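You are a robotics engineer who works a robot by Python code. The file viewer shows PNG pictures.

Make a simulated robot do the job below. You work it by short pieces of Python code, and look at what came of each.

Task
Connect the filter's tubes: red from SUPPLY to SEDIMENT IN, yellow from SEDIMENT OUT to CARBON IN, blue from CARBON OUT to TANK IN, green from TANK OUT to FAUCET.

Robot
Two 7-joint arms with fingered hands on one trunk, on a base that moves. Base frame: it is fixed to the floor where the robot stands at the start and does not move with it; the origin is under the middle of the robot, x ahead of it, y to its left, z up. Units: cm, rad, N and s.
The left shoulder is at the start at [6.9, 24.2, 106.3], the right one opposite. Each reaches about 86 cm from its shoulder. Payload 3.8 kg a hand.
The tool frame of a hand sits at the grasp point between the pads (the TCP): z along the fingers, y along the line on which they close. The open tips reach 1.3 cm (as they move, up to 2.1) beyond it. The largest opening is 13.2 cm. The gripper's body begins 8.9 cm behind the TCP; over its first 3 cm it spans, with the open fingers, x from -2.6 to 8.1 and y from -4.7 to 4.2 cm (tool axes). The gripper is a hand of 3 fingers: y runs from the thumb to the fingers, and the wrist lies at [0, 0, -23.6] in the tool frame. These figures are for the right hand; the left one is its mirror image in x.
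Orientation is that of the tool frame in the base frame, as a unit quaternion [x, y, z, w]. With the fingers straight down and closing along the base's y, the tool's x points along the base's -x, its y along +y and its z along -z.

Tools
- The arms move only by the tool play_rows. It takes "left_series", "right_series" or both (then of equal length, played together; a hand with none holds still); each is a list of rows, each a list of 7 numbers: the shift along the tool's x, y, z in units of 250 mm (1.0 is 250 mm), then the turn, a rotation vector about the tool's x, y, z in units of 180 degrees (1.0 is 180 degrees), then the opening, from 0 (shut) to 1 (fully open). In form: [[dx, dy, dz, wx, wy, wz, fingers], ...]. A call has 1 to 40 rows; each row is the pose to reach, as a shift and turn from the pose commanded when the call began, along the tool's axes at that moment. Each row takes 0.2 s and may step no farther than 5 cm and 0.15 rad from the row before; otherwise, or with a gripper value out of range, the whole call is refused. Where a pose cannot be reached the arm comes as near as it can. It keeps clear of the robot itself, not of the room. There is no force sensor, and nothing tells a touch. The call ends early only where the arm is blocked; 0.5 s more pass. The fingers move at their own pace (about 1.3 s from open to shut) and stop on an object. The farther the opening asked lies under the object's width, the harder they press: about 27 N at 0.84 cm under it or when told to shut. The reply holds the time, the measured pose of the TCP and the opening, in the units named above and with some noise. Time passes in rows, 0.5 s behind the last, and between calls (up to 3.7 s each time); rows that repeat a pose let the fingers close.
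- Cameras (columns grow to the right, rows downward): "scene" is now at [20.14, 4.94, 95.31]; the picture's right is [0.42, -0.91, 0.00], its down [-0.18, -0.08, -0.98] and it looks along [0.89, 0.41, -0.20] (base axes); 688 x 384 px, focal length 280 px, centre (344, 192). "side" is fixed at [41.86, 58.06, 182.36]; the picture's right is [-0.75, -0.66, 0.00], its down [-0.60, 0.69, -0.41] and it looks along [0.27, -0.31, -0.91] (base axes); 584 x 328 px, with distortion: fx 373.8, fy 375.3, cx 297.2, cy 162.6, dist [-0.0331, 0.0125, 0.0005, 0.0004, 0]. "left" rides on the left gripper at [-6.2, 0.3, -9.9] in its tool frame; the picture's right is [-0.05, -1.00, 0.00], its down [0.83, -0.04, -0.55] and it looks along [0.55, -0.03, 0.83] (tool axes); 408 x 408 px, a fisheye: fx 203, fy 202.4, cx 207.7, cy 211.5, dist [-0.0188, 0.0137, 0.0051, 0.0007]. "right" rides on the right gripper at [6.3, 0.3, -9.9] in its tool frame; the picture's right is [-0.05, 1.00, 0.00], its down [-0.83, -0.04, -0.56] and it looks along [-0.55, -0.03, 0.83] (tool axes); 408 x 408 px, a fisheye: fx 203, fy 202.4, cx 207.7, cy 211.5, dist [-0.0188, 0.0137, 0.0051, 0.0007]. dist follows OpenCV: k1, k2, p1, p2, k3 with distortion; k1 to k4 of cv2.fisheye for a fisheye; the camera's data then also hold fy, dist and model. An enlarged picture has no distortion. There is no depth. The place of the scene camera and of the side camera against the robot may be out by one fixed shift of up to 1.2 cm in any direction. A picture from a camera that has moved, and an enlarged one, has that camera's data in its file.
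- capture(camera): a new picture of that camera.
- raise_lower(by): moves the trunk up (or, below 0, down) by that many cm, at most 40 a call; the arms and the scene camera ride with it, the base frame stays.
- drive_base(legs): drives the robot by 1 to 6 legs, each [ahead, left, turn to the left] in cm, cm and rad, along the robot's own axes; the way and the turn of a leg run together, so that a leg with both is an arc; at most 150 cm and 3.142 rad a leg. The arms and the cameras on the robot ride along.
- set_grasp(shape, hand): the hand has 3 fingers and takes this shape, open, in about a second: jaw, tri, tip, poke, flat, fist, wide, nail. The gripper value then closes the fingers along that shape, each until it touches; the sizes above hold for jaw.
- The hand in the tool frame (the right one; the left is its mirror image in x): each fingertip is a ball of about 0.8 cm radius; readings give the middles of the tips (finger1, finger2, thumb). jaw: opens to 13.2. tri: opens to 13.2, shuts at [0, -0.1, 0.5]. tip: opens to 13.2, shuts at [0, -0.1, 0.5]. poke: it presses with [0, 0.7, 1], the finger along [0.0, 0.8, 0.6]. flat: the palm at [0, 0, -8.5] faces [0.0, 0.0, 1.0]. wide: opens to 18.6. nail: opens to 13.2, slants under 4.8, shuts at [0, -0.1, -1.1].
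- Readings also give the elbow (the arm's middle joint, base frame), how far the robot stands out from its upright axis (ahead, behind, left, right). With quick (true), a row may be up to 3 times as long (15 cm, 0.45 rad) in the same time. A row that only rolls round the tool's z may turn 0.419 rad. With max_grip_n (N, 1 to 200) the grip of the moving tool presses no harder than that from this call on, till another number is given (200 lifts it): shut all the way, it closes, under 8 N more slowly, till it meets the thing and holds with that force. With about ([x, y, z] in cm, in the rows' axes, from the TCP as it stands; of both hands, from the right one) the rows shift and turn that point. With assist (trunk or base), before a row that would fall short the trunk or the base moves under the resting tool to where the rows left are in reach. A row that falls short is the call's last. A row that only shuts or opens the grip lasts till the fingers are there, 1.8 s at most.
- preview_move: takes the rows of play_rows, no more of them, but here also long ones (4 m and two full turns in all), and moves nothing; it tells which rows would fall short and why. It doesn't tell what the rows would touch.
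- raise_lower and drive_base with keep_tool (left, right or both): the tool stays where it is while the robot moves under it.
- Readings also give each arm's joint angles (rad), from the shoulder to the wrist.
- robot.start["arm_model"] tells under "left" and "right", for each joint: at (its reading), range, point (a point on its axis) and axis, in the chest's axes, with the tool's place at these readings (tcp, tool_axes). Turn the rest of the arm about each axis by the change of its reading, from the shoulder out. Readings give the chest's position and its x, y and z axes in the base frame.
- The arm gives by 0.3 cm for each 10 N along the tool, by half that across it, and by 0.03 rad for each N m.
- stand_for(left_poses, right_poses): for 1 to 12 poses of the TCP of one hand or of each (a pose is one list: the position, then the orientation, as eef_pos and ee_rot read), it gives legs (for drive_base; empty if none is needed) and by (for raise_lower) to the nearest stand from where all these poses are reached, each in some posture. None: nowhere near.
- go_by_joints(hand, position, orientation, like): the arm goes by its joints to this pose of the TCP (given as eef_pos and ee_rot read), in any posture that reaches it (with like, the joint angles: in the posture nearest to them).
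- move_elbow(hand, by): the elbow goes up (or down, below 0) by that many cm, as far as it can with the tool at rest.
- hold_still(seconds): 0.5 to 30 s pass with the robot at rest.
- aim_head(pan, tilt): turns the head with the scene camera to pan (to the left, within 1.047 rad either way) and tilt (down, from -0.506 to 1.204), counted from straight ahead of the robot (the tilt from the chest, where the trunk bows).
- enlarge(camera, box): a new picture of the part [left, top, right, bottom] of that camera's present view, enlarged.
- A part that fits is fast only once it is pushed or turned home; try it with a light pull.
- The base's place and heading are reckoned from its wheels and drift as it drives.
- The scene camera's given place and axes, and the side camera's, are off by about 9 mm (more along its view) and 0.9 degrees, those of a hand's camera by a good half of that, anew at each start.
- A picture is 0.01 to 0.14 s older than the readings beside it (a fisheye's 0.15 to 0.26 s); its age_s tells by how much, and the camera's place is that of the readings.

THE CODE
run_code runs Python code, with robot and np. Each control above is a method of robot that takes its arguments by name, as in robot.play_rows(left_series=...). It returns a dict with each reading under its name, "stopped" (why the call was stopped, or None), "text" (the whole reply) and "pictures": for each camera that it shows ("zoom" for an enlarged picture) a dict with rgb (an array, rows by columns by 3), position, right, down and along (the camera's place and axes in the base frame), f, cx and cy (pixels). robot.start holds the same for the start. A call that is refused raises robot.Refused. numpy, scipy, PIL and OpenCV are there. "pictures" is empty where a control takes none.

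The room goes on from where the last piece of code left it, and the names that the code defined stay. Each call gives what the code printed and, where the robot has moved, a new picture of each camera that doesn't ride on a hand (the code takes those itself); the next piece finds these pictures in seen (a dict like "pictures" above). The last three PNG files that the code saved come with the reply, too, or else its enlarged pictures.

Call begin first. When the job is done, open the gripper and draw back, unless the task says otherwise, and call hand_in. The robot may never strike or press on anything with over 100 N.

Request:
begin()

```text
The code runs in /workdir/runs/start0.
clock: 0.0
left_eef_pos: [32.42, 29.78, 120.3]
left_ee_rot: [0.0, 1.0, 0.0, 0.001]
left_finger_gap: 13.17
left_shape: jaw
left_fingertips: [[-1.2, 7.42, 0.47], [1.25, 7.38, 0.49], [0.07, -7.47, 0.39]]
left_joint angles: [0.525, 2.354, 0.672, 1.686, -0.642, 1.984, -0.834]
left_elbow: [11.61, 45.81, 129.6]
right_eef_pos: [43.92, -0.64, 98.69]
right_ee_rot: [-0.001, 1.0, 0.0, 0.0]
right_finger_gap: 13.2
right_shape: jaw
right_fingertips: [[1.15, 7.37, 0.48], [-1.2, 7.29, 0.46], [0.03, -7.53, 0.31]]
right_joint angles: [1.965, 0.632, -0.841, 1.751, 1.66, -2.011, -0.003]
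right_elbow: [40.84, -27.68, 109.8]
trunk travel left (down, up): [-37.5, 10.7]
robot x, y, heading: [0.3, -0.13, -0.001]
stands out: [49.2, 28.0, 54.0, 33.7]
chest position: [4.06, -0.03, 107.52]
chest axes: [[0.8929, 0.0, -0.4503], [0.0, 1.0, 0.0], [0.4503, 0.0, 0.8929]]
head pan, tilt: [0.435, 0.199]
at 0 s; pictures: scene, side
```

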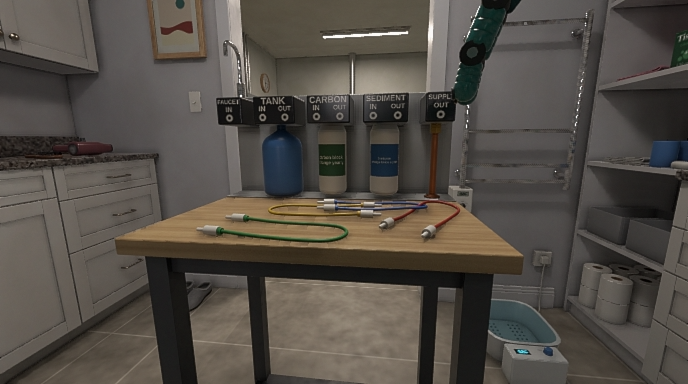

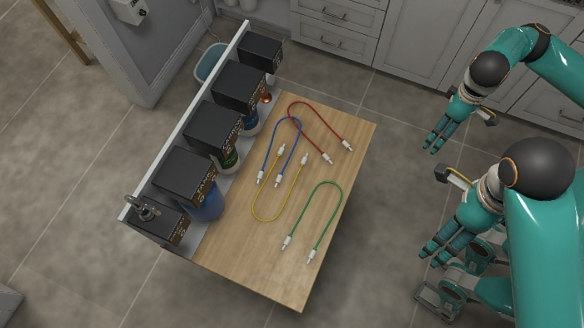

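```python
import json
print({k:v for k,v in robot.start.items() if k not in ('pictures','text')})
for k,p in robot.start['pictures'].items():
    print(k,{a:b for a,b in p.items() if a!='rgb'})
r=robot.enlarge(camera='scene',box=[205,70,465,215])
r=robot.enlarge(camera='scene',box=[190,170,480,270])
r=robot.enlarge(camera='side',box=[220,80,380,280])
```

```text
{'stopped': None, 'clock': 0.0, 'left_eef_pos': [32.42, 29.78, 120.3], 'left_ee_rot': [0.0, 1.0, 0.0, 0.001], 'left_finger_gap': 13.17, 'left_shape': 'jaw', 'left_fingertips': [[-1.2, 7.42, 0.47], [1.25, 7.38, 0.49], [0.07, -7.47, 0.39]], 'left_joint angles': [0.525, 2.354, 0.672, 1.686, -0.642, 1.984, -0.834], 'left_elbow': [11.61, 45.81, 129.6], 'right_eef_pos': [43.92, -0.64, 98.69], 'right_ee_rot': [-0.001, 1.0, 0.0, 0.0], 'right_finger_gap': 13.2, 'right_shape': 'jaw', 'right_fingertips': [[1.15, 7.37, 0.48], [-1.2, 7.29, 0.46], [0.03, -7.53, 0.31]], 'right_joint angles': [1.965, 0.632, -0.841, 1.751, 1.66, -2.011, -0.003], 'right_elbow': [40.84, -27.68, 109.8], 'trunk travel left (down, up)': [-37.5, 10.7], 'robot x, y, heading': [0.3, -0.13, -0.001], 'stands out': [49.2, 28.0, 54.0, 33.7], 'chest position': [4.06, -0.03, 107.52], 'chest axes': [[0.8929, 0.0, -0.4503], [0.0, 1.0, 0.0], [0.4503, 0.0, 0.8929]], 'head pan, tilt': [0.435, 0.199], 'arm_model': {'left': {'at': [0.52587, 2.35427, 0.67178, 1.68634, -0.64263, 1.98357, -0.83444], 'range': [[-1.15192, 2.96706], [-0.40143, 2.56563], [-2.56563, 2.56563], [0.03491, 2.51327], [-2.86234, 2.86234], [-2.00713, 2.00713], [-3.00197, 3.00197]], 'point': [[2.0, 17.39, 0.0], [3.02, 24.21, 0.26], [0.77, 31.24, 6.51], [-3.31, 46.07, 23.29], [0.18, 42.18, 31.78], [8.77, 29.77, 45.25], [11.26, 29.76, 40.35]], 'axis': [[0.0, -0.9553, -0.2955], [0.8649, -0.1483, 0.4796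], [0.2333, -0.727, -0.6457], [0.8862, 0.4324, -0.1666], [-0.4245, 0.6136, -0.6658], [0.5981, 0.7421, 0.3026], [-0.4523, 0.0009, 0.8918]], 'slides': [False, False, False, False, False, False, False], 'tcp': [19.46, 29.74, 24.17], 'tool_axes': [[-0.8918, -0.0017, -0.4523], [-0.0011, 1.0, -0.0016], [0.4523, -0.0009, -0.8918]]}, 'right': {'at': [1.96576, 0.63094, -0.84142, 1.75109, 1.65981, -2.0101, -0.00332], 'range': [[-1.15192, 2.96706], [-0.40143, 2.56563], [-2.56563, 2.56563], [0.03491, 2.51327], [-2.86234, 2.86234], [-2.00713, 2.00713], [-3.00197, 3.00197]], 'point': [[2.0, -17.39, 0.0], [3.88, -23.46, 2.7], [12.33, -25.42, 6.99], [31.93, -27.39, 18.39], [32.65, -18.89, 23.55], [28.83, -0.58, 31.27], [31.31, -0.57, 26.36]], 'axis': [[0.0, -0.9553, 0.2955], [0.3847, -0.2728, -0.8818], [0.8729, -0.2029, 0.4436], [-0.4867, -0.4234, 0.7641], [-0.1888, 0.905, 0.3811], [0.8928, -0.0034, 0.4505], [0.4505, 0.0001, -0.8928]], 'slides': [False, False, False, False, False, False, False], 'tcp': [39.48, -0.57, 10.17], 'tool_axes': [[-0.8928, 0.0, -0.4505], [0.0, 1.0, 0.0001], [0.4505, 0.0001, -0.8928]]}}}
scene {'position': array([20.14,  4.94, 95.31]), 'right': array([ 0.4205, -0.9073,  0.    ]), 'down': array([-0.1788, -0.0829, -0.9804]), 'along': array([ 0.8895,  0.4123, -0.1971]), 'f': 280.3, 'cx': 344.0, 'cy': 192.0, 'age_s': 0.048}
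right {'position': array([ 37.55,  -0.29, 108.65]), 'right': array([5.070e-02, 9.987e-01, 1.000e-04]), 'down': array([ 0.8306, -0.0422,  0.5553]), 'along': array([ 0.5546, -0.0281, -0.8316]), 'f': 203.0, 'cx': 207.7, 'cy': 211.5, 'fy': 202.4, 'dist': array([-0.0188,  0.0137,  0.0051,  0.0007]), 'model': 'fisheye', 'age_s': 0.197}
left {'position': array([ 38.35,  29.92, 130.16]), 'right': array([ 5.480e-02, -9.985e-01,  5.000e-04]), 'down': array([-0.8318, -0.0454,  0.5532]), 'along': array([-0.5524, -0.0307, -0.8331]), 'f': 203.0, 'cx': 207.7, 'cy': 211.5, 'fy': 202.4, 'dist': array([-0.0188,  0.0137,  0.0051,  0.0007]), 'model': 'fisheye', 'age_s': 0.252}
side {'position': array([ 41.86,  58.06, 182.36]), 'right': array([-0.754 , -0.6569,  0.    ]), 'down': array([-0.5995,  0.6881, -0.4088]), 'along': array([ 0.2686, -0.3083, -0.9126]), 'f': 373.8, 'cx': 297.2, 'cy': 162.6, 'fy': 375.3, 'dist': array([-0.0331,  0.0125,  0.0005,  0.0004,  0.    ]), 'model': 'radial', 'age_s': 0.028}
at 0 s; pictures: 002_zoom.png, 003_zoom.png, 004_zoom.png
```

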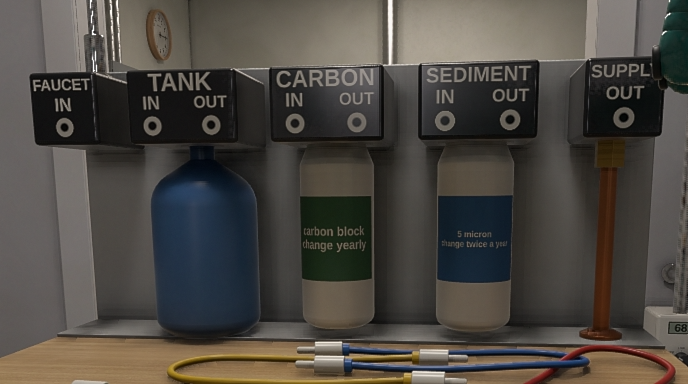

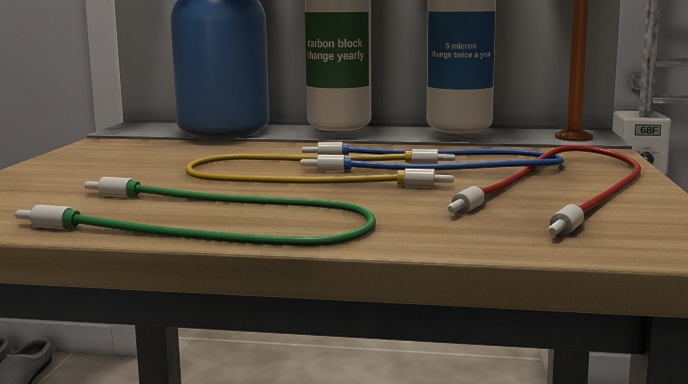

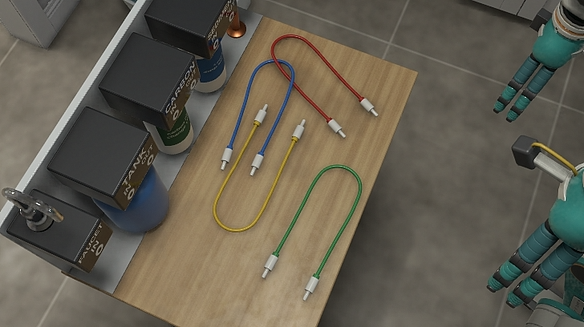

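```python
import cv2, pickle
from PIL import Image, ImageDraw
from scipy.spatial.transform import Rotation as Rot
np.set_printoptions(precision=3,suppress=True,linewidth=150)
def ray(p,u,v):
    fx=p['f']; fy=p.get('fy',fx)
    K=np.array([[fx,0,p['cx']],[0,fy,p['cy']],[0,0,1.]])
    pt=np.array([[[u,v]]],float)
    m=p.get('model')
    if m=='fisheye':
        x,y=(u-p['cx'])/fx,(v-p['cy'])/fy
        thd=np.hypot(x,y); th=thd; k=p['dist']
        for i in range(20):
            f=th*(1+k[0]*th**2+k[1]*th**4+k[2]*th**6+k[3]*th**8)-thd
            df=1+3*k[0]*th**2+5*k[1]*th**4+7*k[2]*th**6+9*k[3]*th**8
            th-=f/df
        s=np.sin(th)/max(thd,1e-9)
        d=np.array([x*s,y*s,np.cos(th)])
    elif m=='radial':
        x,y=cv2.undistortPoints(pt,K,np.array(p['dist'],float))[0,0]; d=np.array([x,y,1])
    else:
        d=np.array([(u-p['cx'])/fx,(v-p['cy'])/fy,1])
    w=d[0]*np.array(p['right'])+d[1]*np.array(p['down'])+d[2]*np.array(p['along'])
    return np.array(p['position'],float),w/np.linalg.norm(w)
def proj(p,X):
    X=np.array(X,float)-p['position']
    c=np.array([X@p['right'],X@p['down'],X@p['along']])
    fx=p['f']; fy=p.get('fy',fx); m=p.get('model')
    if m=='fisheye':
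        r=np.hypot(c[0],c[1]); th=np.arctan2(r,c[2]);k=p['dist']
        thd=th*(1+k[0]*th**2+k[1]*th**4+k[2]*th**6+k[3]*th**8)
        x,y=c[:2]*thd/max(r,1e-9)
    elif m=='radial':
        x,y=c[:2]/c[2]; k=p['dist']; r2=x*x+y*y
        f=1+k[0]*r2+k[1]*r2*r2+k[4]*r2**3
        x,y=x*f+2*k[2]*x*y+k[3]*(r2+2*x*x), y*f+k[2]*(r2+2*y*y)+2*k[3]*x*y
    else: x,y=c[:2]/c[2]
    return np.array([x*fx+p['cx'],y*fy+p['cy']])
def tri(obs):
    A=np.zeros((3,3));b=np.zeros(3);rs=[]
    for p,u,v in obs:
        o,d=ray(p,u,v);M=np.eye(3)-np.outer(d,d);A+=M;b+=M@o;rs.append((o,M))
    X=np.linalg.solve(A,b)
    return X,[round(float(np.linalg.norm(M@(X-o))),2) for o,M in rs]
def onz(p,u,v,z):
    o,d=ray(p,u,v);return o+d*(z-o[2])/d[2]
def save(p,name,scale=1):
    im=Image.fromarray(np.asarray(p['rgb'] if isinstance(p,dict) else p).astype(np.uint8))
    if scale!=1: im=im.resize((int(im.width*scale),int(im.height*scale)),Image.LANCZOS)
    im.save(name)
def zoom(cam,box):
    return robot.enlarge(camera=cam,box=[int(b) for b in box])['pictures']['zoom']
def cap(cam):
    return robot.capture(camera=cam)['pictures'][cam]
Z1=zoom('scene',[205,70,465,215]); Z2=zoom('scene',[190,170,480,270])
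Z3=zoom('side',[230,90,370,270]); Z4=zoom('side',[120,30,300,260])
for z in (Z1,Z2,Z3,Z4): print(z['rgb'].shape,{a:b for a,b in z.items() if a!='rgb'})
save(Z3,'a.png',2);save(Z4,'b.png',2); 
save(cap('right'),'c.png',2)
```

```text
(384, 688, 3) {'position': array([20.14,  4.94, 95.31]), 'right': array([ 0.42 , -0.907,  0.   ]), 'down': array([-0.179, -0.083, -0.98 ]), 'along': array([ 0.889,  0.412, -0.197]), 'f': 741.8, 'cx': 367.8, 'cy': 323.0, 'age_s': 0.048}
(384, 688, 3) {'position': array([20.14,  4.94, 95.31]), 'right': array([ 0.42 , -0.907,  0.   ]), 'down': array([-0.179, -0.083, -0.98 ]), 'along': array([ 0.889,  0.412, -0.197]), 'f': 665.0, 'cx': 365.4, 'cy': 125.6, 'age_s': 0.048}
(327, 584, 3) {'position': array([ 41.86,  58.06, 182.36]), 'right': array([-0.754, -0.657,  0.   ]), 'down': array([-0.6  ,  0.688, -0.409]), 'along': array([ 0.269, -0.308, -0.913]), 'f': 680.3, 'cx': 286.8, 'cy': 131.9, 'age_s': 0.028}
(327, 584, 3) {'position': array([ 41.86,  58.06, 182.36]), 'right': array([-0.754, -0.657,  0.   ]), 'down': array([-0.6  ,  0.688, -0.409]), 'along': array([ 0.269, -0.308, -0.913]), 'f': 528.6, 'cx': 416.7, 'cy': 188.8, 'age_s': 0.028}
at 0 s; pictures: a.png, b.png, c.png
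```

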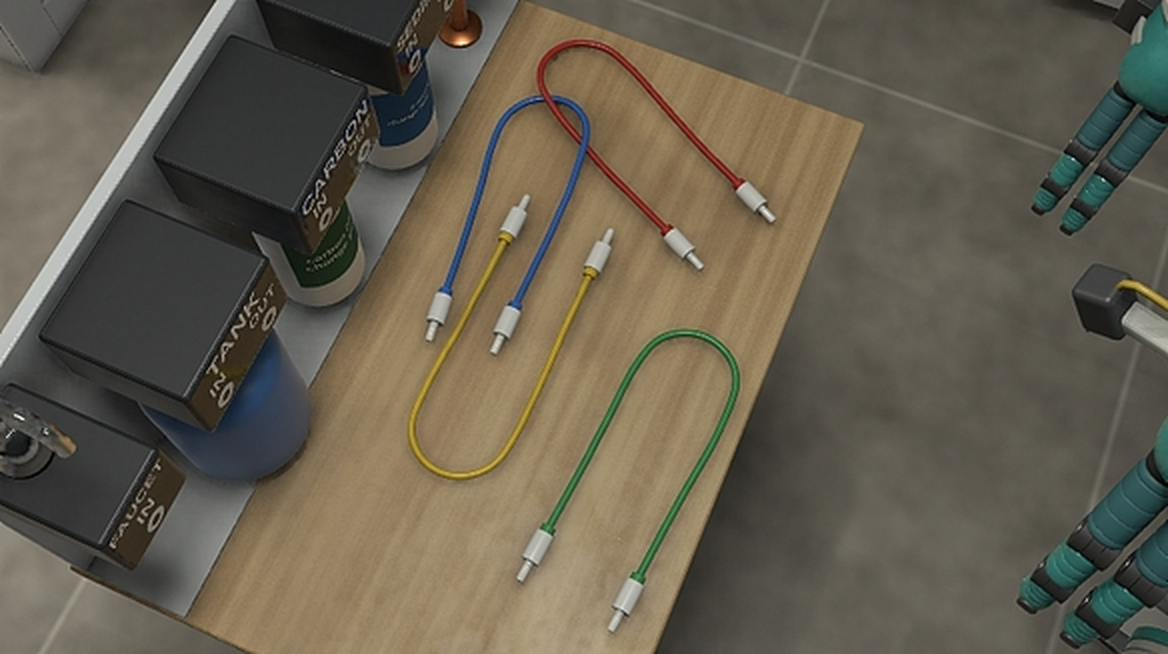

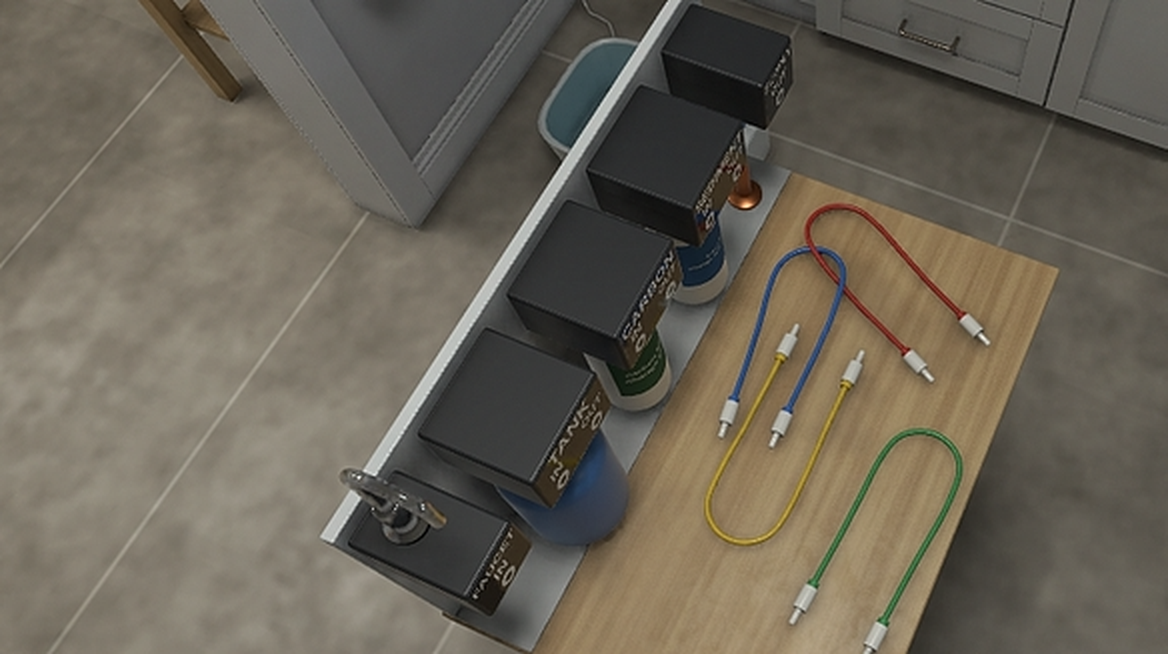

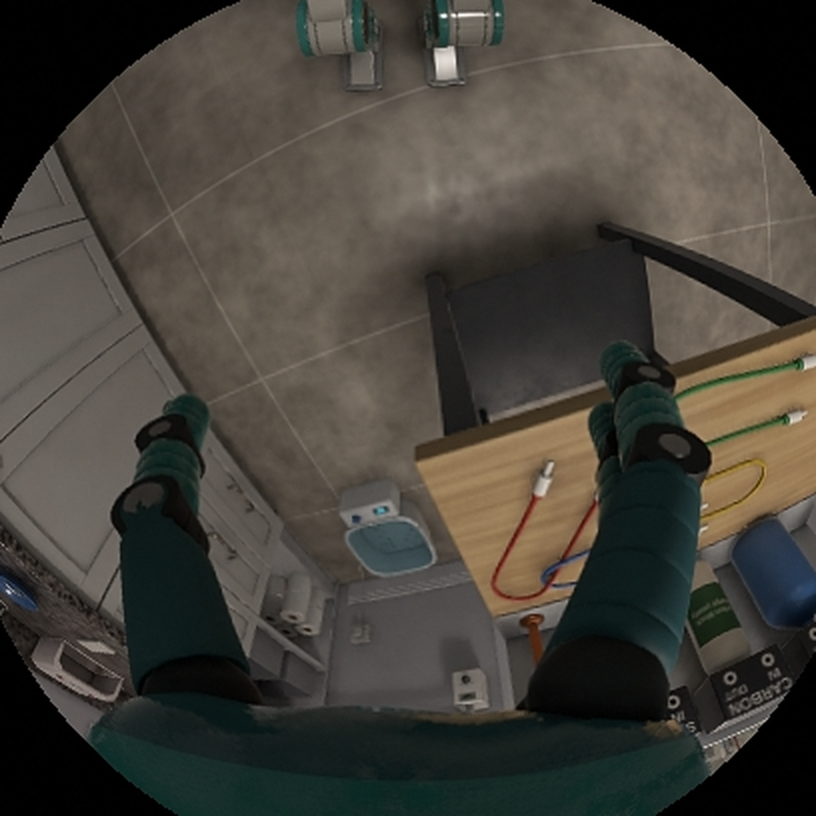

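```python
tips={'g1':((16,214),(613,630)),'g2':((85,184),(520,580)),'r1':((449,210),(701,268)),'r2':((552,232),(772,220)),'y1':((455,178),(610,229)),'y2':((455,157),(527,195)),'b1':((302,162),(494,352)),'b2':((303,149),(429,340))}
T0={}
for k,(a,b) in tips.items():
    X,e=tri([(Z2,*a),(Z3,b[0]/2,b[1]/2)]);T0[k]=X;print(k,X,e)
ports={'F':((64,128),(508,577)),'Ti':((152,126),(563,479)),'To':((211,125),(597,420)),'Ci':((295,123),(640,343)),'Co':((357,122),(671,290)),'Si':((445,120),(710,221)),'So':((508,119),(737,172)),'Su':((623,118),(780,97))}
P0={}
for k,(a,b) in ports.items():
    X,e=tri([(Z1,*a),(Z4,b[0]/2,b[1]/2)]);P0[k]=X;print(k,X,e)
S=robot.start['pictures']
print(tri([(S['scene'],523,255),(S['side'],377,124)]))
print(tri([(S['scene'],116,238),(S['side'],302,312)]))
d=P0['F']-P0['Su'];print(np.degrees(np.arctan2(d[1],d[0])),np.linalg.norm(d))
```

```text
g1 [49.823 44.284 80.599] [0.64, 0.64]
g2 [57.402 46.095 80.496] [0.66, 0.66]
r1 [63.361 17.802 80.588] [0.7, 0.7]
r2 [61.748 10.518 80.621] [0.64, 0.64]
y1 [71.307 19.922 80.581] [0.62, 0.62]
y2 [78.585 22.126 80.502] [0.69, 0.69]
b1 [71.129 34.199 80.435] [0.7, 0.7]
b2 [75.777 36.823 80.37 ] [0.67, 0.67]
F [73.711 60.481 99.692] [0.66, 0.66]
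Ti [76.327 52.179 99.87 ] [0.74, 0.74]
To [78.001 46.791 99.943] [0.74, 0.74]
Ci [ 80.414  39.412 100.084] [0.7, 0.7]
Co [ 82.063  34.    100.15 ] [0.71, 0.71]
Si [ 84.437  26.61  100.269] [0.67, 0.67]
So [ 86.159  21.315 100.394] [0.8, 0.8]
Su [ 89.106  12.178 100.367] [0.69, 0.69]
(array([61.655, -2.396, 80.086]), [0.52, 0.52])
(array([43.215, 54.304, 79.713]), [0.52, 0.52])
107.6780350983838 50.70104335262414
at 0 s; pictures: none, as the robot has not moved
```

```python
import time
ims=[]
r=robot.aim_head(pan=-0.2,tilt=-0.25)
for sh in ['tri','tip','nail','jaw']:
    r=robot.set_grasp(shape=sh,hand='right'); print(sh,r['right_fingertips'],r['right_finger_gap'])
    for g in (0.3,0.13):
        r=robot.play_rows(right_series=[[0,0,0,0,0,0,g]]); print('  ',g,r['right_fingertips'],r['right_finger_gap'],list(r['pictures']))
    a=cap('scene')['rgb']; b=cap('right')['rgb']
    ims.append(np.hstack([a[:, 144:544],b[12:396]]))
save(np.vstack([np.hstack(ims[:2]),np.hstack(ims[2:])]),'a.png')
print(r['text'])
```

```text
tri [[1.15, 7.37, 0.48], [-1.2, 7.29, 0.46], [0.03, -7.53, 0.31]] 13.2
   0.3 [[1.17, 2.72, 0.52], [-1.09, 2.68, 0.52], [-0.05, -2.93, 0.35]] 3.84 []
   0.13 [[1.07, 1.26, 0.4], [-1.16, 1.29, 0.36], [0.01, -1.24, 0.24]] 1.65 []
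tip [[1.24, 7.18, 0.54], [-1.16, 7.23, 0.58], [-0.02, -7.43, 0.44]] 13.14
   0.3 [[1.19, 2.4, 0.55], [-1.22, 2.37, 0.45], [-0.02, -2.68, 0.3]] 3.61 []
   0.13 [[1.18, 1.66, 0.52], [-1.21, 1.59, 0.51], [0.01, -1.64, 0.41]] 1.71 []
nail [[1.34, 7.3, 0.54], [-1.13, 7.33, 0.66], [0.05, -7.25, 0.55]] 13.2
   0.3 [[1.2, 2.82, -1.07], [-1.26, 2.81, -1.13], [-0.05, -2.94, -1.19]] 3.97 []
   0.13 [[1.13, 1.47, -1.06], [-1.12, 1.44, -1.07], [0.05, -1.66, -1.12]] 1.71 []
jaw [[1.21, 7.09, 0.61], [-1.15, 7.09, 0.54], [0.06, -7.39, 0.53]] 12.71
   0.3 [[1.25, 2.42, 0.57], [-1.21, 2.44, 0.59], [-0.06, -2.71, 0.26]] 3.71 []
   0.13 [[1.16, 1.45, 0.49], [-1.2, 1.52, 0.45], [-0.03, -1.49, 0.44]] 1.59 []
clock: 20.0
left_eef_pos: [32.42, 29.78, 120.3]
left_ee_rot: [0.0, 1.0, 0.0, 0.001]
left_finger_gap: 13.17
left_shape: jaw
left_fingertips: [[-1.2, 7.42, 0.47], [1.25, 7.38, 0.49], [0.07, -7.47, 0.39]]
left_joint angles: [0.525, 2.354, 0.672, 1.686, -0.642, 1.984, -0.834]
left_elbow: [11.61, 45.81, 129.6]
right_eef_pos: [43.92, -0.64, 98.69]
right_ee_rot: [-0.001, 1.0, 0.0, 0.0]
right_finger_gap: 1.59
right_shape: jaw
right_fingertips: [[1.16, 1.45, 0.49], [-1.2, 1.52, 0.45], [-0.03, -1.49, 0.44]]
right_joint angles: [1.965, 0.632, -0.841, 1.751, 1.66, -2.011, -0.003]
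right_elbow: [40.84, -27.68, 109.8]
right joints allow a turn about the tool's z of: [2.967, -2.967]
trunk travel left (down, up): [-37.5, 10.7]
robot x, y, heading: [0.3, -0.13, -0.001]
stands out: [49.2, 28.0, 54.0, 33.7]
chest position: [4.06, -0.03, 107.52]
chest axes: [[0.8929, 0.0, -0.4503], [0.0, 1.0, 0.0], [0.4503, 0.0, 0.8929]]
head pan, tilt: [-0.201, 0.0]
at 20 s; pictures: scene, side, a.png
```

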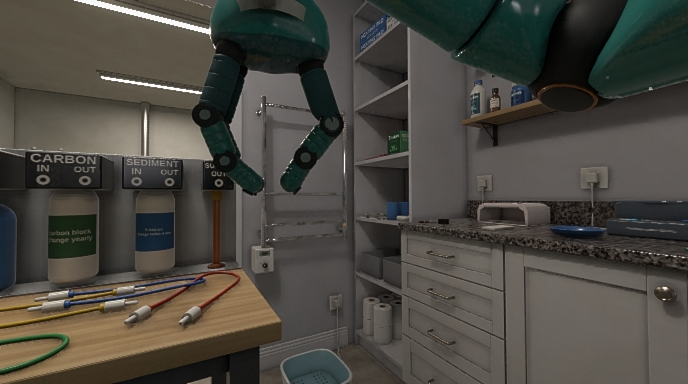

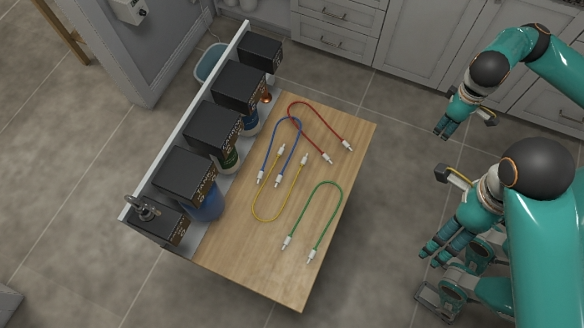

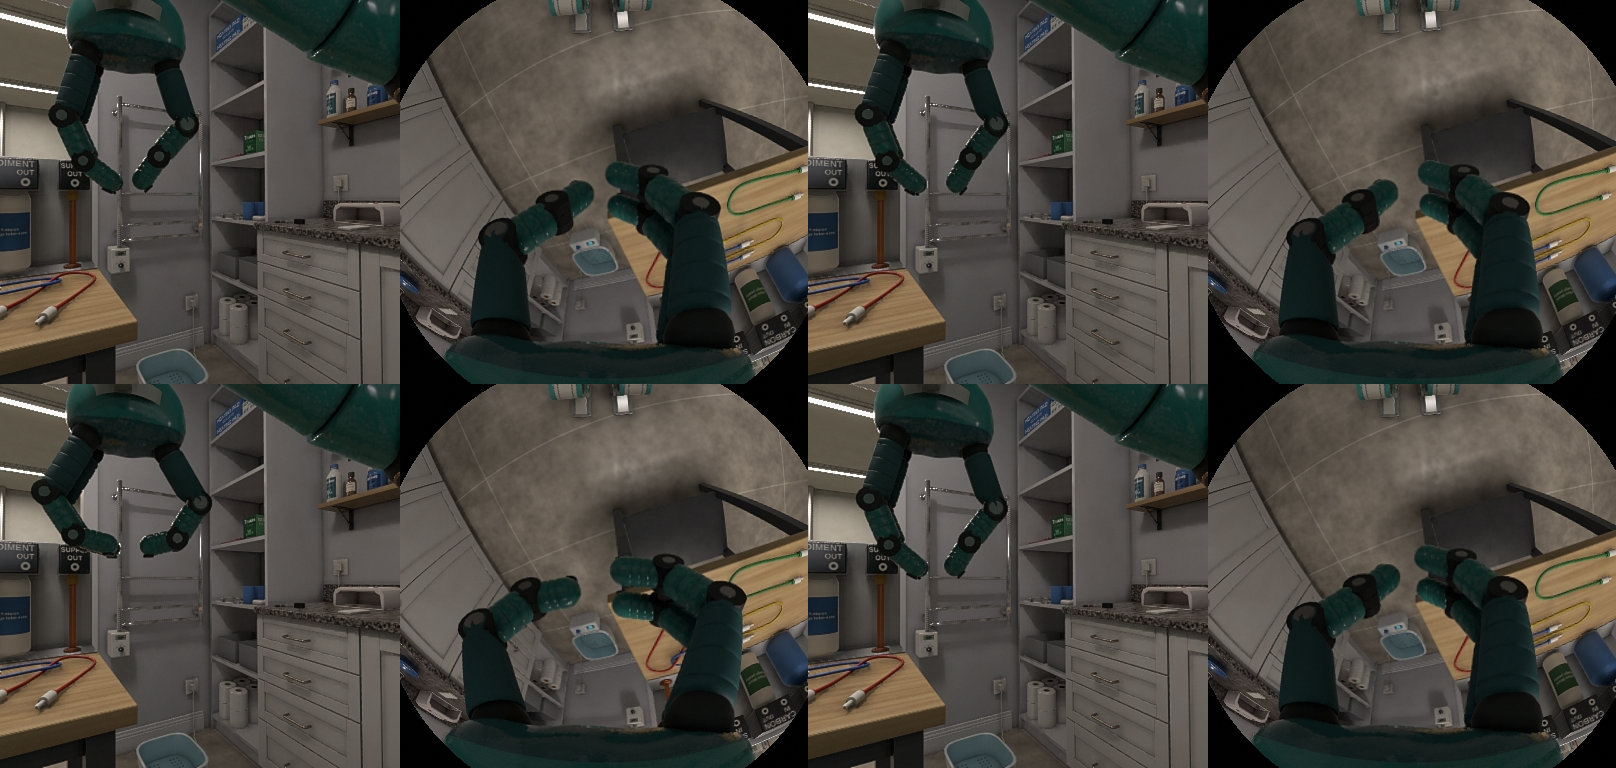

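```python
ST={'r':r}
GR={'left':1.0,'right':0.13}
def upd(r):
    ST['r']=r
    if r.get('stopped'): print('STOPPED:',r['stopped'])
    return r
def pose(h):
    r=ST['r'];return np.array(r[h+'_eef_pos'],float),Rot.from_quat(r[h+'_ee_rot'])
def mkrows(h,wps,step=2.5,astep=0.12,start=None):
    p0,R0=start if start is not None else pose(h)
    rows=[];pp,Rp=p0,R0;gp=GR[h]
    for w in wps:
        p=pp if w[0] is None else np.array(w[0],float); R=Rp if w[1] is None else w[1]
        g=gp if len(w)<3 or w[2] is None else w[2]
        dr=(Rp.inv()*R).as_rotvec()
        n=max(1,int(np.ceil(max(np.linalg.norm(p-pp)/step,np.linalg.norm(dr)/astep))))
        for i in range(1,n+1):
            t=i/n;pi=pp+(p-pp)*t;Ri=Rp*Rot.from_rotvec(dr*t)
            rows.append([*(R0.inv().apply(pi-p0)/25),*((R0.inv()*Ri).as_rotvec()/np.pi),g])
        pp,Rp,gp=p,R,g
    return [[float(x) for x in row] for row in rows],gp
def rebase(rows,base):
    pb=np.array(base[:3]);Rb=Rot.from_rotvec(np.array(base[3:6])*np.pi)
    return [[*map(float,Rb.inv().apply(np.array(x[:3])-pb)),*map(float,(Rb.inv()*Rot.from_rotvec(np.array(x[3:6])*np.pi)).as_rotvec()/np.pi),x[6]] for x in rows]
def path(h,wps,step=2.5,astep=0.12,**kw):
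    rows,g=mkrows(h,wps,step,astep)
    while rows:
        ch=rows[:40];rest=rows[40:]
        r=upd(robot.play_rows(**{h+'_series':ch},**kw)); GR[h]=ch[-1][6]
        if r.get('stopped'): break
        rows=rebase(rest,ch[-1]) if rest else []
    return r
def move(h,p=None,R=None,g=None,**kw): return path(h,[(p,R,g)],**kw)
def rel(h,d,**kw):
    return move(h,pose(h)[0]+np.array(d,float),**kw)
def grip(h,g,n=1,**kw):
    GR[h]=g; return upd(robot.play_rows(**{h+'_series':[[0,0,0,0,0,0,g]]*n},**kw))
def prev(h,wps):
    rows,g=mkrows(h,wps,step=8,astep=0.3)
    return robot.preview_move(**{h+'_series':rows})['text']
TH=np.radians(17.7);ORG=np.zeros(3)
def EN(): return np.array([np.cos(TH),np.sin(TH),0])
def EL(): return np.array([-np.sin(TH),np.cos(TH),0])
EZ=np.array([0,0,1.])
def W(n,l,z): return ORG+n*EN()+l*EL()+z*EZ
def N(X): X=np.array(X)-ORG; return np.array([X@EN(),X@EL(),X[2]])
def V(n,l,z): return n*EN()+l*EL()+z*EZ
def show(h=None):
    r=ST['r']
    for h in ([h] if h else ['left','right']):
        p,R=pose(h);M=R.as_matrix();Q=np.array([EN(),EL(),EZ])
        print(h,'nlz',N(p),'x',Q@M[:,0],'z',Q@M[:,2],'gap',r[h+'_finger_gap'],'q',r[h+'_joint angles'],'elb',N(r[h+'_elbow']))
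r=upd(robot.raise_lower(by=8))
print(r['text'])
r=upd(robot.drive_base(legs=[[0,0,float(TH)],[21,5,0]]))
r=upd(robot.aim_head(pan=0,tilt=0.4))
print(r['text']);show()
```

```text
clock: 21.6
left_eef_pos: [32.52, 29.77, 128.08]
left_ee_rot: [0.0, 1.0, 0.001, 0.0]
left_finger_gap: 13.17
left_shape: jaw
left_fingertips: [[-1.2, 7.42, 0.47], [1.25, 7.38, 0.49], [0.07, -7.47, 0.39]]
left_joint angles: [0.229, 2.48, 0.564, 1.613, -0.6, 1.843, -1.023]
left_elbow: [7.81, 43.04, 141.28]
right_eef_pos: [44.03, -0.66, 106.43]
right_ee_rot: [-0.001, 1.0, 0.0, 0.0]
right_finger_gap: 1.71
right_shape: jaw
right_fingertips: [[1.15, 1.57, 0.51], [-1.26, 1.59, 0.41], [-0.04, -1.81, 0.4]]
right_joint angles: [1.742, 0.546, -0.836, 1.621, 1.574, -2.004, -0.138]
right_elbow: [37.34, -26.97, 117.48]
trunk travel left (down, up): [-45.5, 2.7]
robot x, y, heading: [0.31, -0.13, -0.001]
stands out: [48.2, 28.0, 50.8, 33.6]
chest position: [0.64, 0.01, 115.79]
chest axes: [[0.9681, -0.0001, -0.2504], [0.0001, 1.0, -0.0001], [0.2504, 0.0001, 0.9681]]
head pan, tilt: [-0.201, 0.0]
clock: 26.1
left_eef_pos: [39.95, 49.79, 128.17]
left_ee_rot: [-0.158, 0.987, 0.0, 0.002]
left_finger_gap: 13.17
left_shape: jaw
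left_fingertips: [[-1.2, 7.42, 0.47], [1.25, 7.38, 0.49], [0.07, -7.47, 0.39]]
left_joint angles: [0.234, 2.477, 0.564, 1.614, -0.602, 1.845, -1.021]
left_elbow: [12.12, 54.65, 141.46]
right_eef_pos: [60.33, 24.57, 106.67]
right_ee_rot: [-0.157, 0.988, 0.0, 0.002]
right_finger_gap: 1.71
right_shape: jaw
right_fingertips: [[1.15, 1.57, 0.51], [-1.26, 1.59, 0.41], [-0.04, -1.81, 0.4]]
right_joint angles: [1.744, 0.548, -0.834, 1.621, 1.576, -2.004, -0.136]
right_elbow: [61.93, -2.63, 117.87]
trunk travel left (down, up): [-45.3, 2.8]
robot x, y, heading: [18.62, 11.62, 0.312]
stands out: [48.0, 28.0, 50.9, 33.7]
chest position: [18.97, 11.47, 115.79]
chest axes: [[0.9209, 0.3, -0.249], [-0.3098, 0.9508, 0.0], [0.2368, 0.0771, 0.9685]]
head pan, tilt: [0.002, 0.398]
left nlz [ 53.197  35.287 128.17 ] x [-1.    -0.009 -0.004] z [ 0.004 -0.001 -1.   ] gap 13.17 q [0.234, 2.477, 0.564, 1.614, -0.602, 1.845, -1.021] elb [ 28.162  48.378 141.46 ]
right nlz [ 64.944   5.065 106.67 ] x [-1.    -0.006 -0.004] z [ 0.004 -0.001 -1.   ] gap 1.71 q [1.744, 0.548, -0.834, 1.621, 1.576, -2.004, -0.136] elb [ 58.199 -21.334 117.87 ]
at 26 s; pictures: scene, side
```

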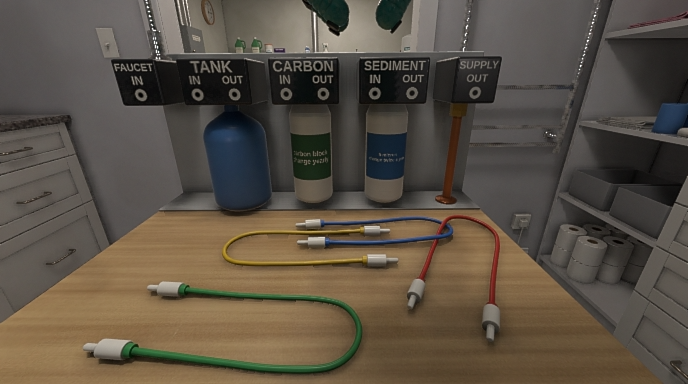

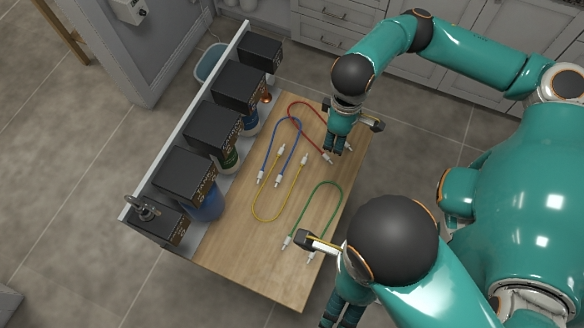

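```python
print({a:b for a,b in seen['scene'].items() if a!='rgb'}, N(seen['scene']['position']))
A=zoom('scene',[60,318,175,382]);B=zoom('scene',[400,195,515,259]);C=zoom('scene',[350,50,505,115]);D=zoom('scene',[395,270,520,345])
save(np.vstack([np.hstack([A['rgb'],B['rgb']]),np.hstack([C['rgb'],D['rgb']])]),'a.png')
E=zoom('side',[270,90,340,150]);save(E,'b.png',1.5)
print([z['rgb'].shape for z in (A,B,C,D)],A['f'])
```

```text
{'position': array([ 39.45,  18.35, 103.03]), 'right': array([ 0.311, -0.95 ,  0.   ]), 'down': array([-0.368, -0.121, -0.922]), 'along': array([ 0.876,  0.287, -0.388]), 'f': 280.3, 'cx': 344.0, 'cy': 192.0, 'age_s': 0.023} [ 43.162   5.487 103.03 ]
[(384, 688, 3), (384, 688, 3), (384, 688, 3), (384, 688, 3)] 1677.1
at 26 s; pictures: a.png, b.png
```

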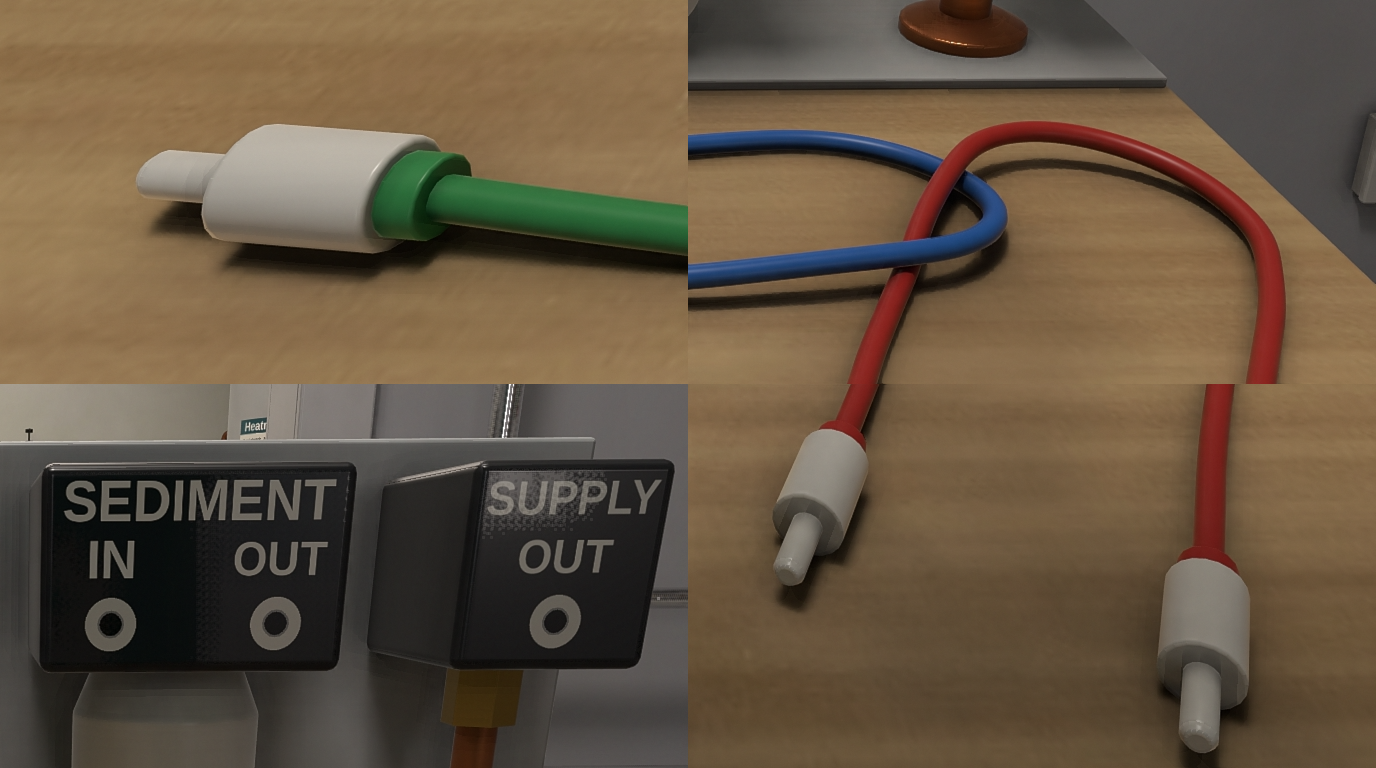

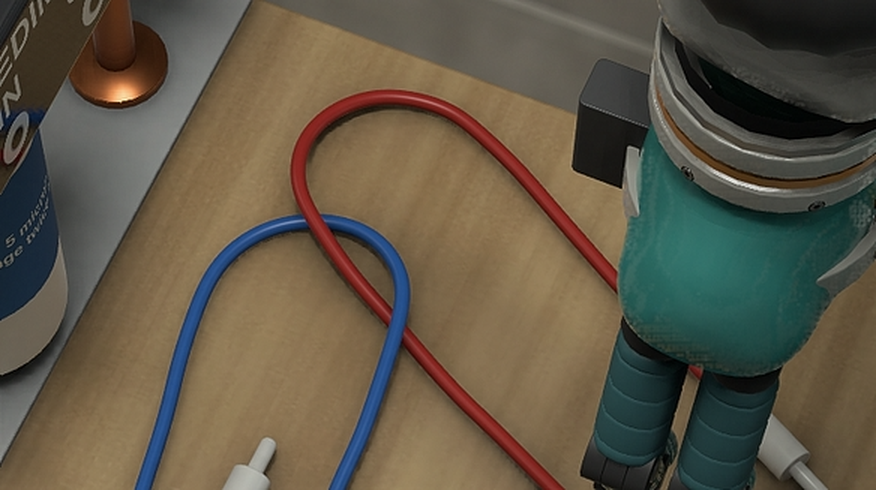

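```python
def RT(h,yaw=0,tilt=0,roll=0):
    yaw,tilt=np.radians(yaw),np.radians(tilt)
    a=V(np.cos(yaw),np.sin(yaw),0)
    z=-EZ*np.cos(tilt)+a*np.sin(tilt); x=(a*np.cos(tilt)+EZ*np.sin(tilt))*(-1 if h=='right' else 1)
    R=Rot.from_matrix(np.array([x,np.cross(z,x),z]).T)
    return Rot.from_rotvec(a*np.radians(roll))*R
print(prev('right',[(W(74,-3,100),RT('right',0,35))]))
r=move('right',W(74,-3,100),RT('right',0,35),g=0.8);show('right')
robot.hold_still(seconds=0.5)
c=cap('right');save(c,'a.png',2)
print({a:b for a,b in c.items() if a!='rgb'})
u=proj(c,P0['So']);print(u)
z=zoom('right',[u[0]-34,u[1]-34,u[0]+34,u[1]+34]);save(z,'b.png');print({a:b for a,b in z.items() if a!='rgb'})
```

```text
every row is in reach
right fingertips at the last pose, as now bent (base frame): [[70.2, 20.9, 99.0], [72.1, 21.5, 100.3], [72.1, 18.0, 99.7]]
right nlz [ 74.099  -3.022 100.01 ] x [-0.818 -0.004 -0.575] z [ 0.575  0.003 -0.818] gap 10.49 q [1.649, 0.902, -1.157, 2.033, 1.007, -1.571, -0.101] elb [ 55.148 -32.736 117.71 ]
{'position': array([ 61.15,  16.65, 104.59]), 'right': array([-0.265,  0.964,  0.028]), 'down': array([0.357, 0.071, 0.931]), 'along': array([ 0.896,  0.257, -0.363]), 'f': 203.0, 'cx': 207.7, 'cy': 211.5, 'fy': 202.4, 'dist': array([-0.019,  0.014,  0.005,  0.001]), 'model': 'fisheye', 'age_s': 0.198}
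[189.823 253.894]
{'position': array([ 61.15,  16.65, 104.59]), 'right': array([-0.265,  0.964,  0.028]), 'down': array([0.357, 0.071, 0.931]), 'along': array([ 0.896,  0.257, -0.363]), 'f': 1115.6, 'cx': 315.9, 'cy': -41.5, 'age_s': 0.198}
at 28 s; pictures: scene, side, a.png, b.png
```

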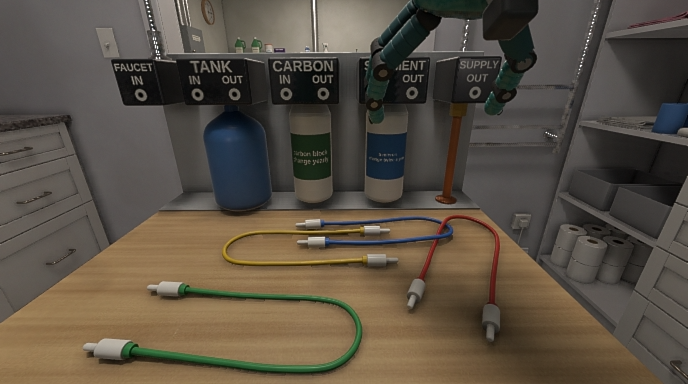

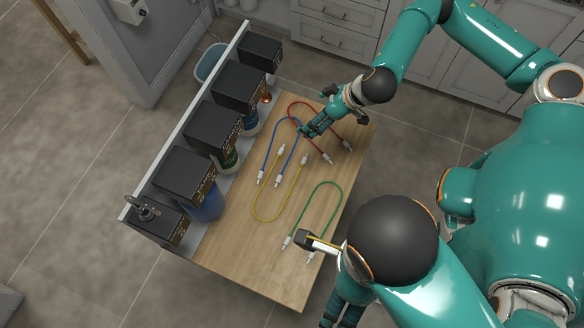

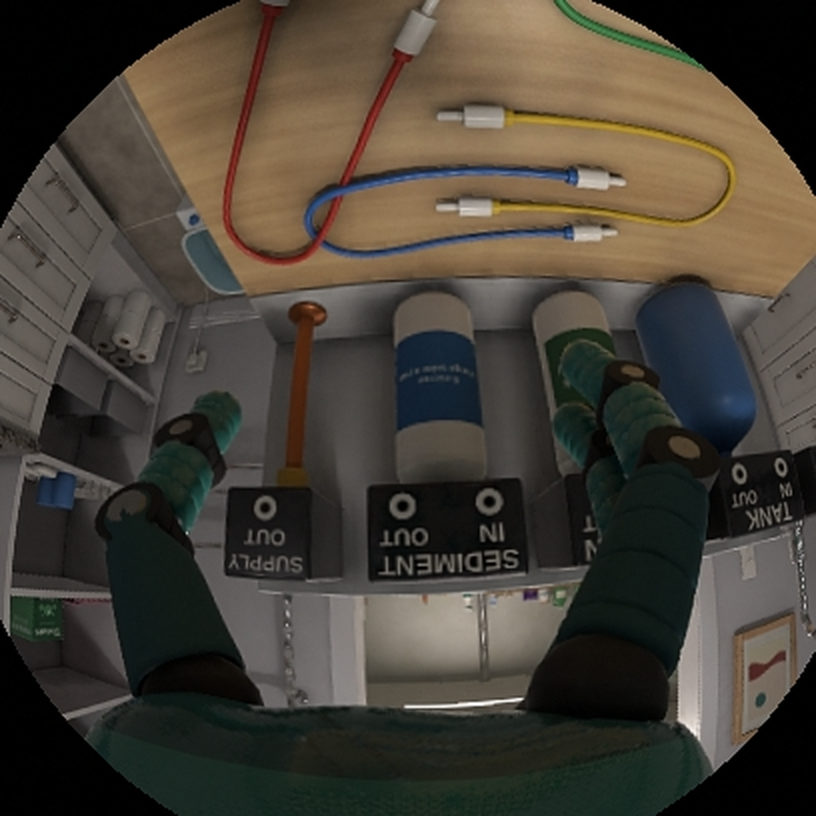

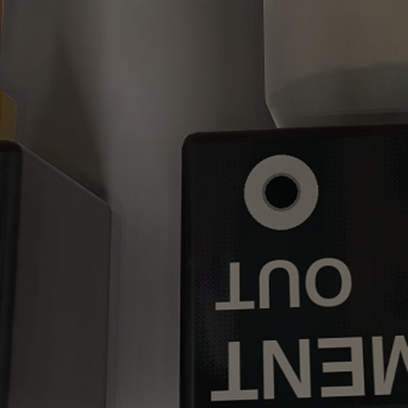

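```python
CAL={'right':np.zeros(6),'left':np.zeros(6),'scene':np.zeros(6),'side':np.zeros(6)}
def fix(p,cam,c=None):
    c=CAL[cam] if c is None else c
    q=dict(p);M=np.array([p['right'],p['down'],p['along']]).T
    M=Rot.from_matrix(M).as_matrix()
    q['position']=np.array(p['position'])+M@c[:3]
    M=M@Rot.from_rotvec(c[3:]).as_matrix()
    q['right'],q['down'],q['along']=M.T
    return q
def meta(p): return {a:b for a,b in p.items() if a!='rgb'}
BASE={}
def zoomat(cam,X,half_cm=3.0,c=None,minhalf=None):
    c=fix(cap(cam) if c is None else c,cam)
    u=proj(c,X);d=np.linalg.norm(X-c['position'])
    H,Wd=c['rgb'].shape[:2]
    hh=max(half_cm/d*c['f'],H/12); hw=hh*Wd/H
    if not(0<u[0]<Wd and 0<u[1]<H) or (X-c['position'])@c['along']<0: return None
    x0=np.clip(u[0]-hw,0,max(0,Wd-2*hw));y0=np.clip(u[1]-hh,0,max(0,H-2*hh))
    return zoom(cam,[x0,y0,min(Wd,x0+2*hw),min(H,y0+2*hh)])
def rings(z):
    g=cv2.GaussianBlur(cv2.cvtColor(np.asarray(z['rgb']).astype(np.uint8),cv2.COLOR_RGB2GRAY),(0,0),0.8)
    out=[]
    for t in (45,60,75,90,110,130):
        cs,hi=cv2.findContours((g>t).astype(np.uint8),cv2.RETR_CCOMP,cv2.CHAIN_APPROX_NONE)
        if hi is None: continue
        for i,cn in enumerate(cs):
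            if hi[0][i][3]!=-1 or hi[0][i][2]==-1 or len(cn)<40: continue
            e=cv2.fitEllipse(cn);(cx,cy),(a,b),an=e
            pts=cn[:,0,:]-[cx,cy];an_=np.radians(an)
            x=pts@[np.cos(an_),np.sin(an_)];y=pts@[-np.sin(an_),np.cos(an_)]
            res=np.std(np.hypot(x/(a/2),y/(b/2)))
            hole=1-(g>t)[cv2.fillPoly(np.zeros_like(g),[cn],1)>0].mean()
            if res<0.025 and 0.08<hole<0.33: out.append((cx,cy,a,b,res,hole,t))
    return out
def findport(cam,X,c=None,tol=2.0,half=3.0):
    z=zoomat(cam,X,half,c)
    if z is None: return None
    zf=fix(z,cam);u=proj(zf,X);sc=z['f']/((X-zf['position'])@zf['along'])
    rs=[q for q in rings(z) if np.hypot(q[0]-u[0],q[1]-u[1])<tol*sc and 1.4<max(q[2:4])/sc<2.8]
    if not rs: return None
    b=min(rs,key=lambda q:np.hypot(q[0]-u[0],q[1]-u[1]))
    rs=np.array([q for q in rs if np.hypot(q[0]-b[0],q[1]-b[1])<3])
    return meta(z),float(np.median(rs[:,0])),float(np.median(rs[:,1]))
PT={k:v+V(0,1.0,0) for k,v in P0.items()}
OBS=[]
def collect(cam,keys=None,tol=1.8):
    c=cap(cam);got=[]
    for k in (keys or PT):
        u=proj(fix(c,cam),PT[k])
        if cam in('left','right') and np.hypot(u[0]-208,u[1]-211)>175: continue
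        o=findport(cam,PT[k],c,tol)
        if o: OBS.append((cam,k,*o));got.append((k,np.round(np.array(o[1:])-proj(fix(o[0],cam),PT[k]),0).tolist()))
    print(cam,got)
t=time.time()
collect('right');collect('scene')
print(time.time()-t)
for i in range(3): print(cap('right')['position'],cap('scene')['position'])
```

```text
right [('To', [1.0, 5.0]), ('Si', [16.0, 1.0]), ('So', [21.0, -3.0]), ('Su', [29.0, 0.0])]
scene [('F', [-41.0, -15.0]), ('Ti', [-36.0, -10.0]), ('To', [-31.0, -9.0]), ('Ci', [-25.0, -6.0]), ('Co', [-23.0, -5.0]), ('So', [-14.0, 1.0]), ('Su', [-14.0, -3.0])]
11.146361112594604
[ 61.15  16.65 104.59] [ 39.45  18.35 103.02]
[ 61.15  16.65 104.59] [ 39.45  18.35 103.02]
[ 61.15  16.65 104.59] [ 39.45  18.35 103.02]
at 28 s; pictures: 060_zoom.png, 061_zoom.png, 062_zoom.png
```

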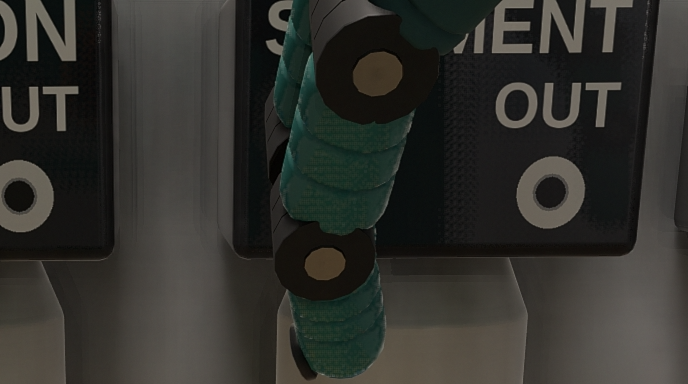

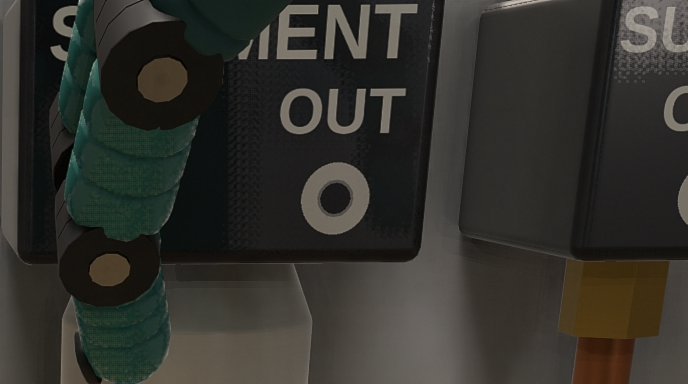

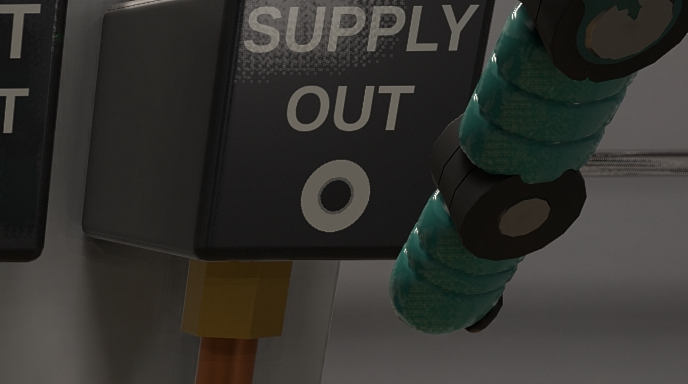

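```python
def settle(s=0.5): return upd(robot.hold_still(seconds=s))
views=[((78,-10,103),0,12,0),((76,-10,97),30,20,0),((76,-2,97),-25,20,0),((78,5,103),0,12,0),((74,12,100),20,45,0),((78,20,103),20,15,0),((74,5,104),0,40,30),((74,0,104),0,40,-25),((68,-8,108),10,25,0)]
for p,y,t,ro in views:
    r=move('right',W(*p),RT('right',y,t,ro),g=1.0)
    settle();show('right');collect('right')
save(cap('right'),'a.png')
```

```text
right nlz [ 77.909 -10.095 103.24 ] x [-0.979  0.004 -0.205] z [ 0.205 -0.    -0.979] gap 13.21 q [1.712, 0.941, -1.061, 1.55, 1.471, -1.663, -0.592] elb [ 54.936 -32.774 119.96 ]
right [('Co', [2.0, 3.0]), ('So', [13.0, -1.0]), ('Su', [30.0, 2.0])]
right nlz [75.938 -9.791 96.95 ] x [-0.814 -0.469 -0.342] z [ 0.297  0.171 -0.94 ] gap 13.21 q [1.515, 1.084, -1.052, 1.805, 1.401, -1.361, -1.028] elb [ 51.578 -38.263 116.51 ]
right [('Si', [5.0, -6.0]), ('So', [13.0, -9.0])]
right nlz [75.955 -1.976 97.03 ] x [-0.853  0.397 -0.337] z [ 0.308 -0.139 -0.941] gap 13.21 q [1.681, 0.7, -1.147, 1.635, 1.206, -1.712, 0.113] elb [ 57.093 -26.146 116.25 ]
right [('Co', [11.0, -4.0]), ('So', [15.0, -16.0]), ('Su', [20.0, -11.0])]
right nlz [ 78.062   4.594 102.73 ] x [-0.978  0.004 -0.209] z [ 0.209 -0.001 -0.978] gap 13.21 q [1.817, 0.552, -1.077, 1.302, 1.375, -1.698, -0.456] elb [ 58.389 -20.608 119.5  ]
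right [('Ti', [6.0, 2.0]), ('Co', [17.0, 3.0]), ('Si', [23.0, 1.0]), ('So', [24.0, -3.0])]
right nlz [ 73.868  12.273 100.08 ] x [-0.664 -0.248 -0.706] z [ 0.664  0.239 -0.709] gap 13.21 q [1.705, 0.609, -1.236, 1.916, 0.784, -1.415, -0.208] elb [ 58.249 -23.282 116.04 ]
right [('Ti', [5.0, 14.0]), ('To', [11.0, 15.0]), ('Ci', [21.0, 13.0]), ('Co', [30.0, 12.0]), ('So', [34.0, 3.0])]
right nlz [ 78.019  19.818 102.9  ] x [-0.908 -0.325 -0.266] z [ 0.248  0.096 -0.964] gap 13.21 q [1.965, 0.168, -1.11, 0.864, 1.353, -1.546, -0.815] elb [ 56.656  -7.353 120.64 ]
right [('Ti', [17.0, 19.0]), ('To', [23.0, 23.0]), ('Ci', [28.0, 18.0])]
right nlz [ 74.148   5.224 104.06 ] x [-0.767  0.316 -0.558] z [ 0.641  0.379 -0.667] gap 13.21 q [1.508, 0.864, -0.976, 2.094, 0.864, -1.309, 0.176] elb [ 55.049 -32.716 113.95 ]
right [('F', [6.0, -4.0]), ('Ti', [9.0, -8.0]), ('To', [12.0, -10.0]), ('Ci', [16.0, -16.0]), ('Co', [22.0, -20.0]), ('Si', [27.0, -25.0]), ('So', [26.0, -26.0])]
right nlz [ 73.902   0.044 104.11 ] x [-0.765 -0.269 -0.585] z [ 0.644 -0.324 -0.693] gap 13.21 q [2.004, 0.649, -1.454, 1.874, 1.082, -1.81, -0.122] elb [ 57.574 -21.45  125.16 ]
right [('To', [-1.0, 14.0]), ('Co', [6.0, 22.0]), ('Si', [12.0, 23.0]), ('So', [15.0, 19.0]), ('Su', [19.0, 21.0])]
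right nlz [ 68.09   -8.168 107.96 ] x [-0.894 -0.159 -0.418] z [ 0.412  0.07  -0.908] gap 13.21 q [1.843, 1.196, -1.127, 2.126, 1.51, -1.515, -0.372] elb [ 49.892 -38.68  125.57 ]
right [('Co', [6.0, 0.0]), ('Si', [10.0, -1.0]), ('So', [14.0, -3.0]), ('Su', [25.0, 2.0])]
at 47 s; pictures: scene, side, a.png
```

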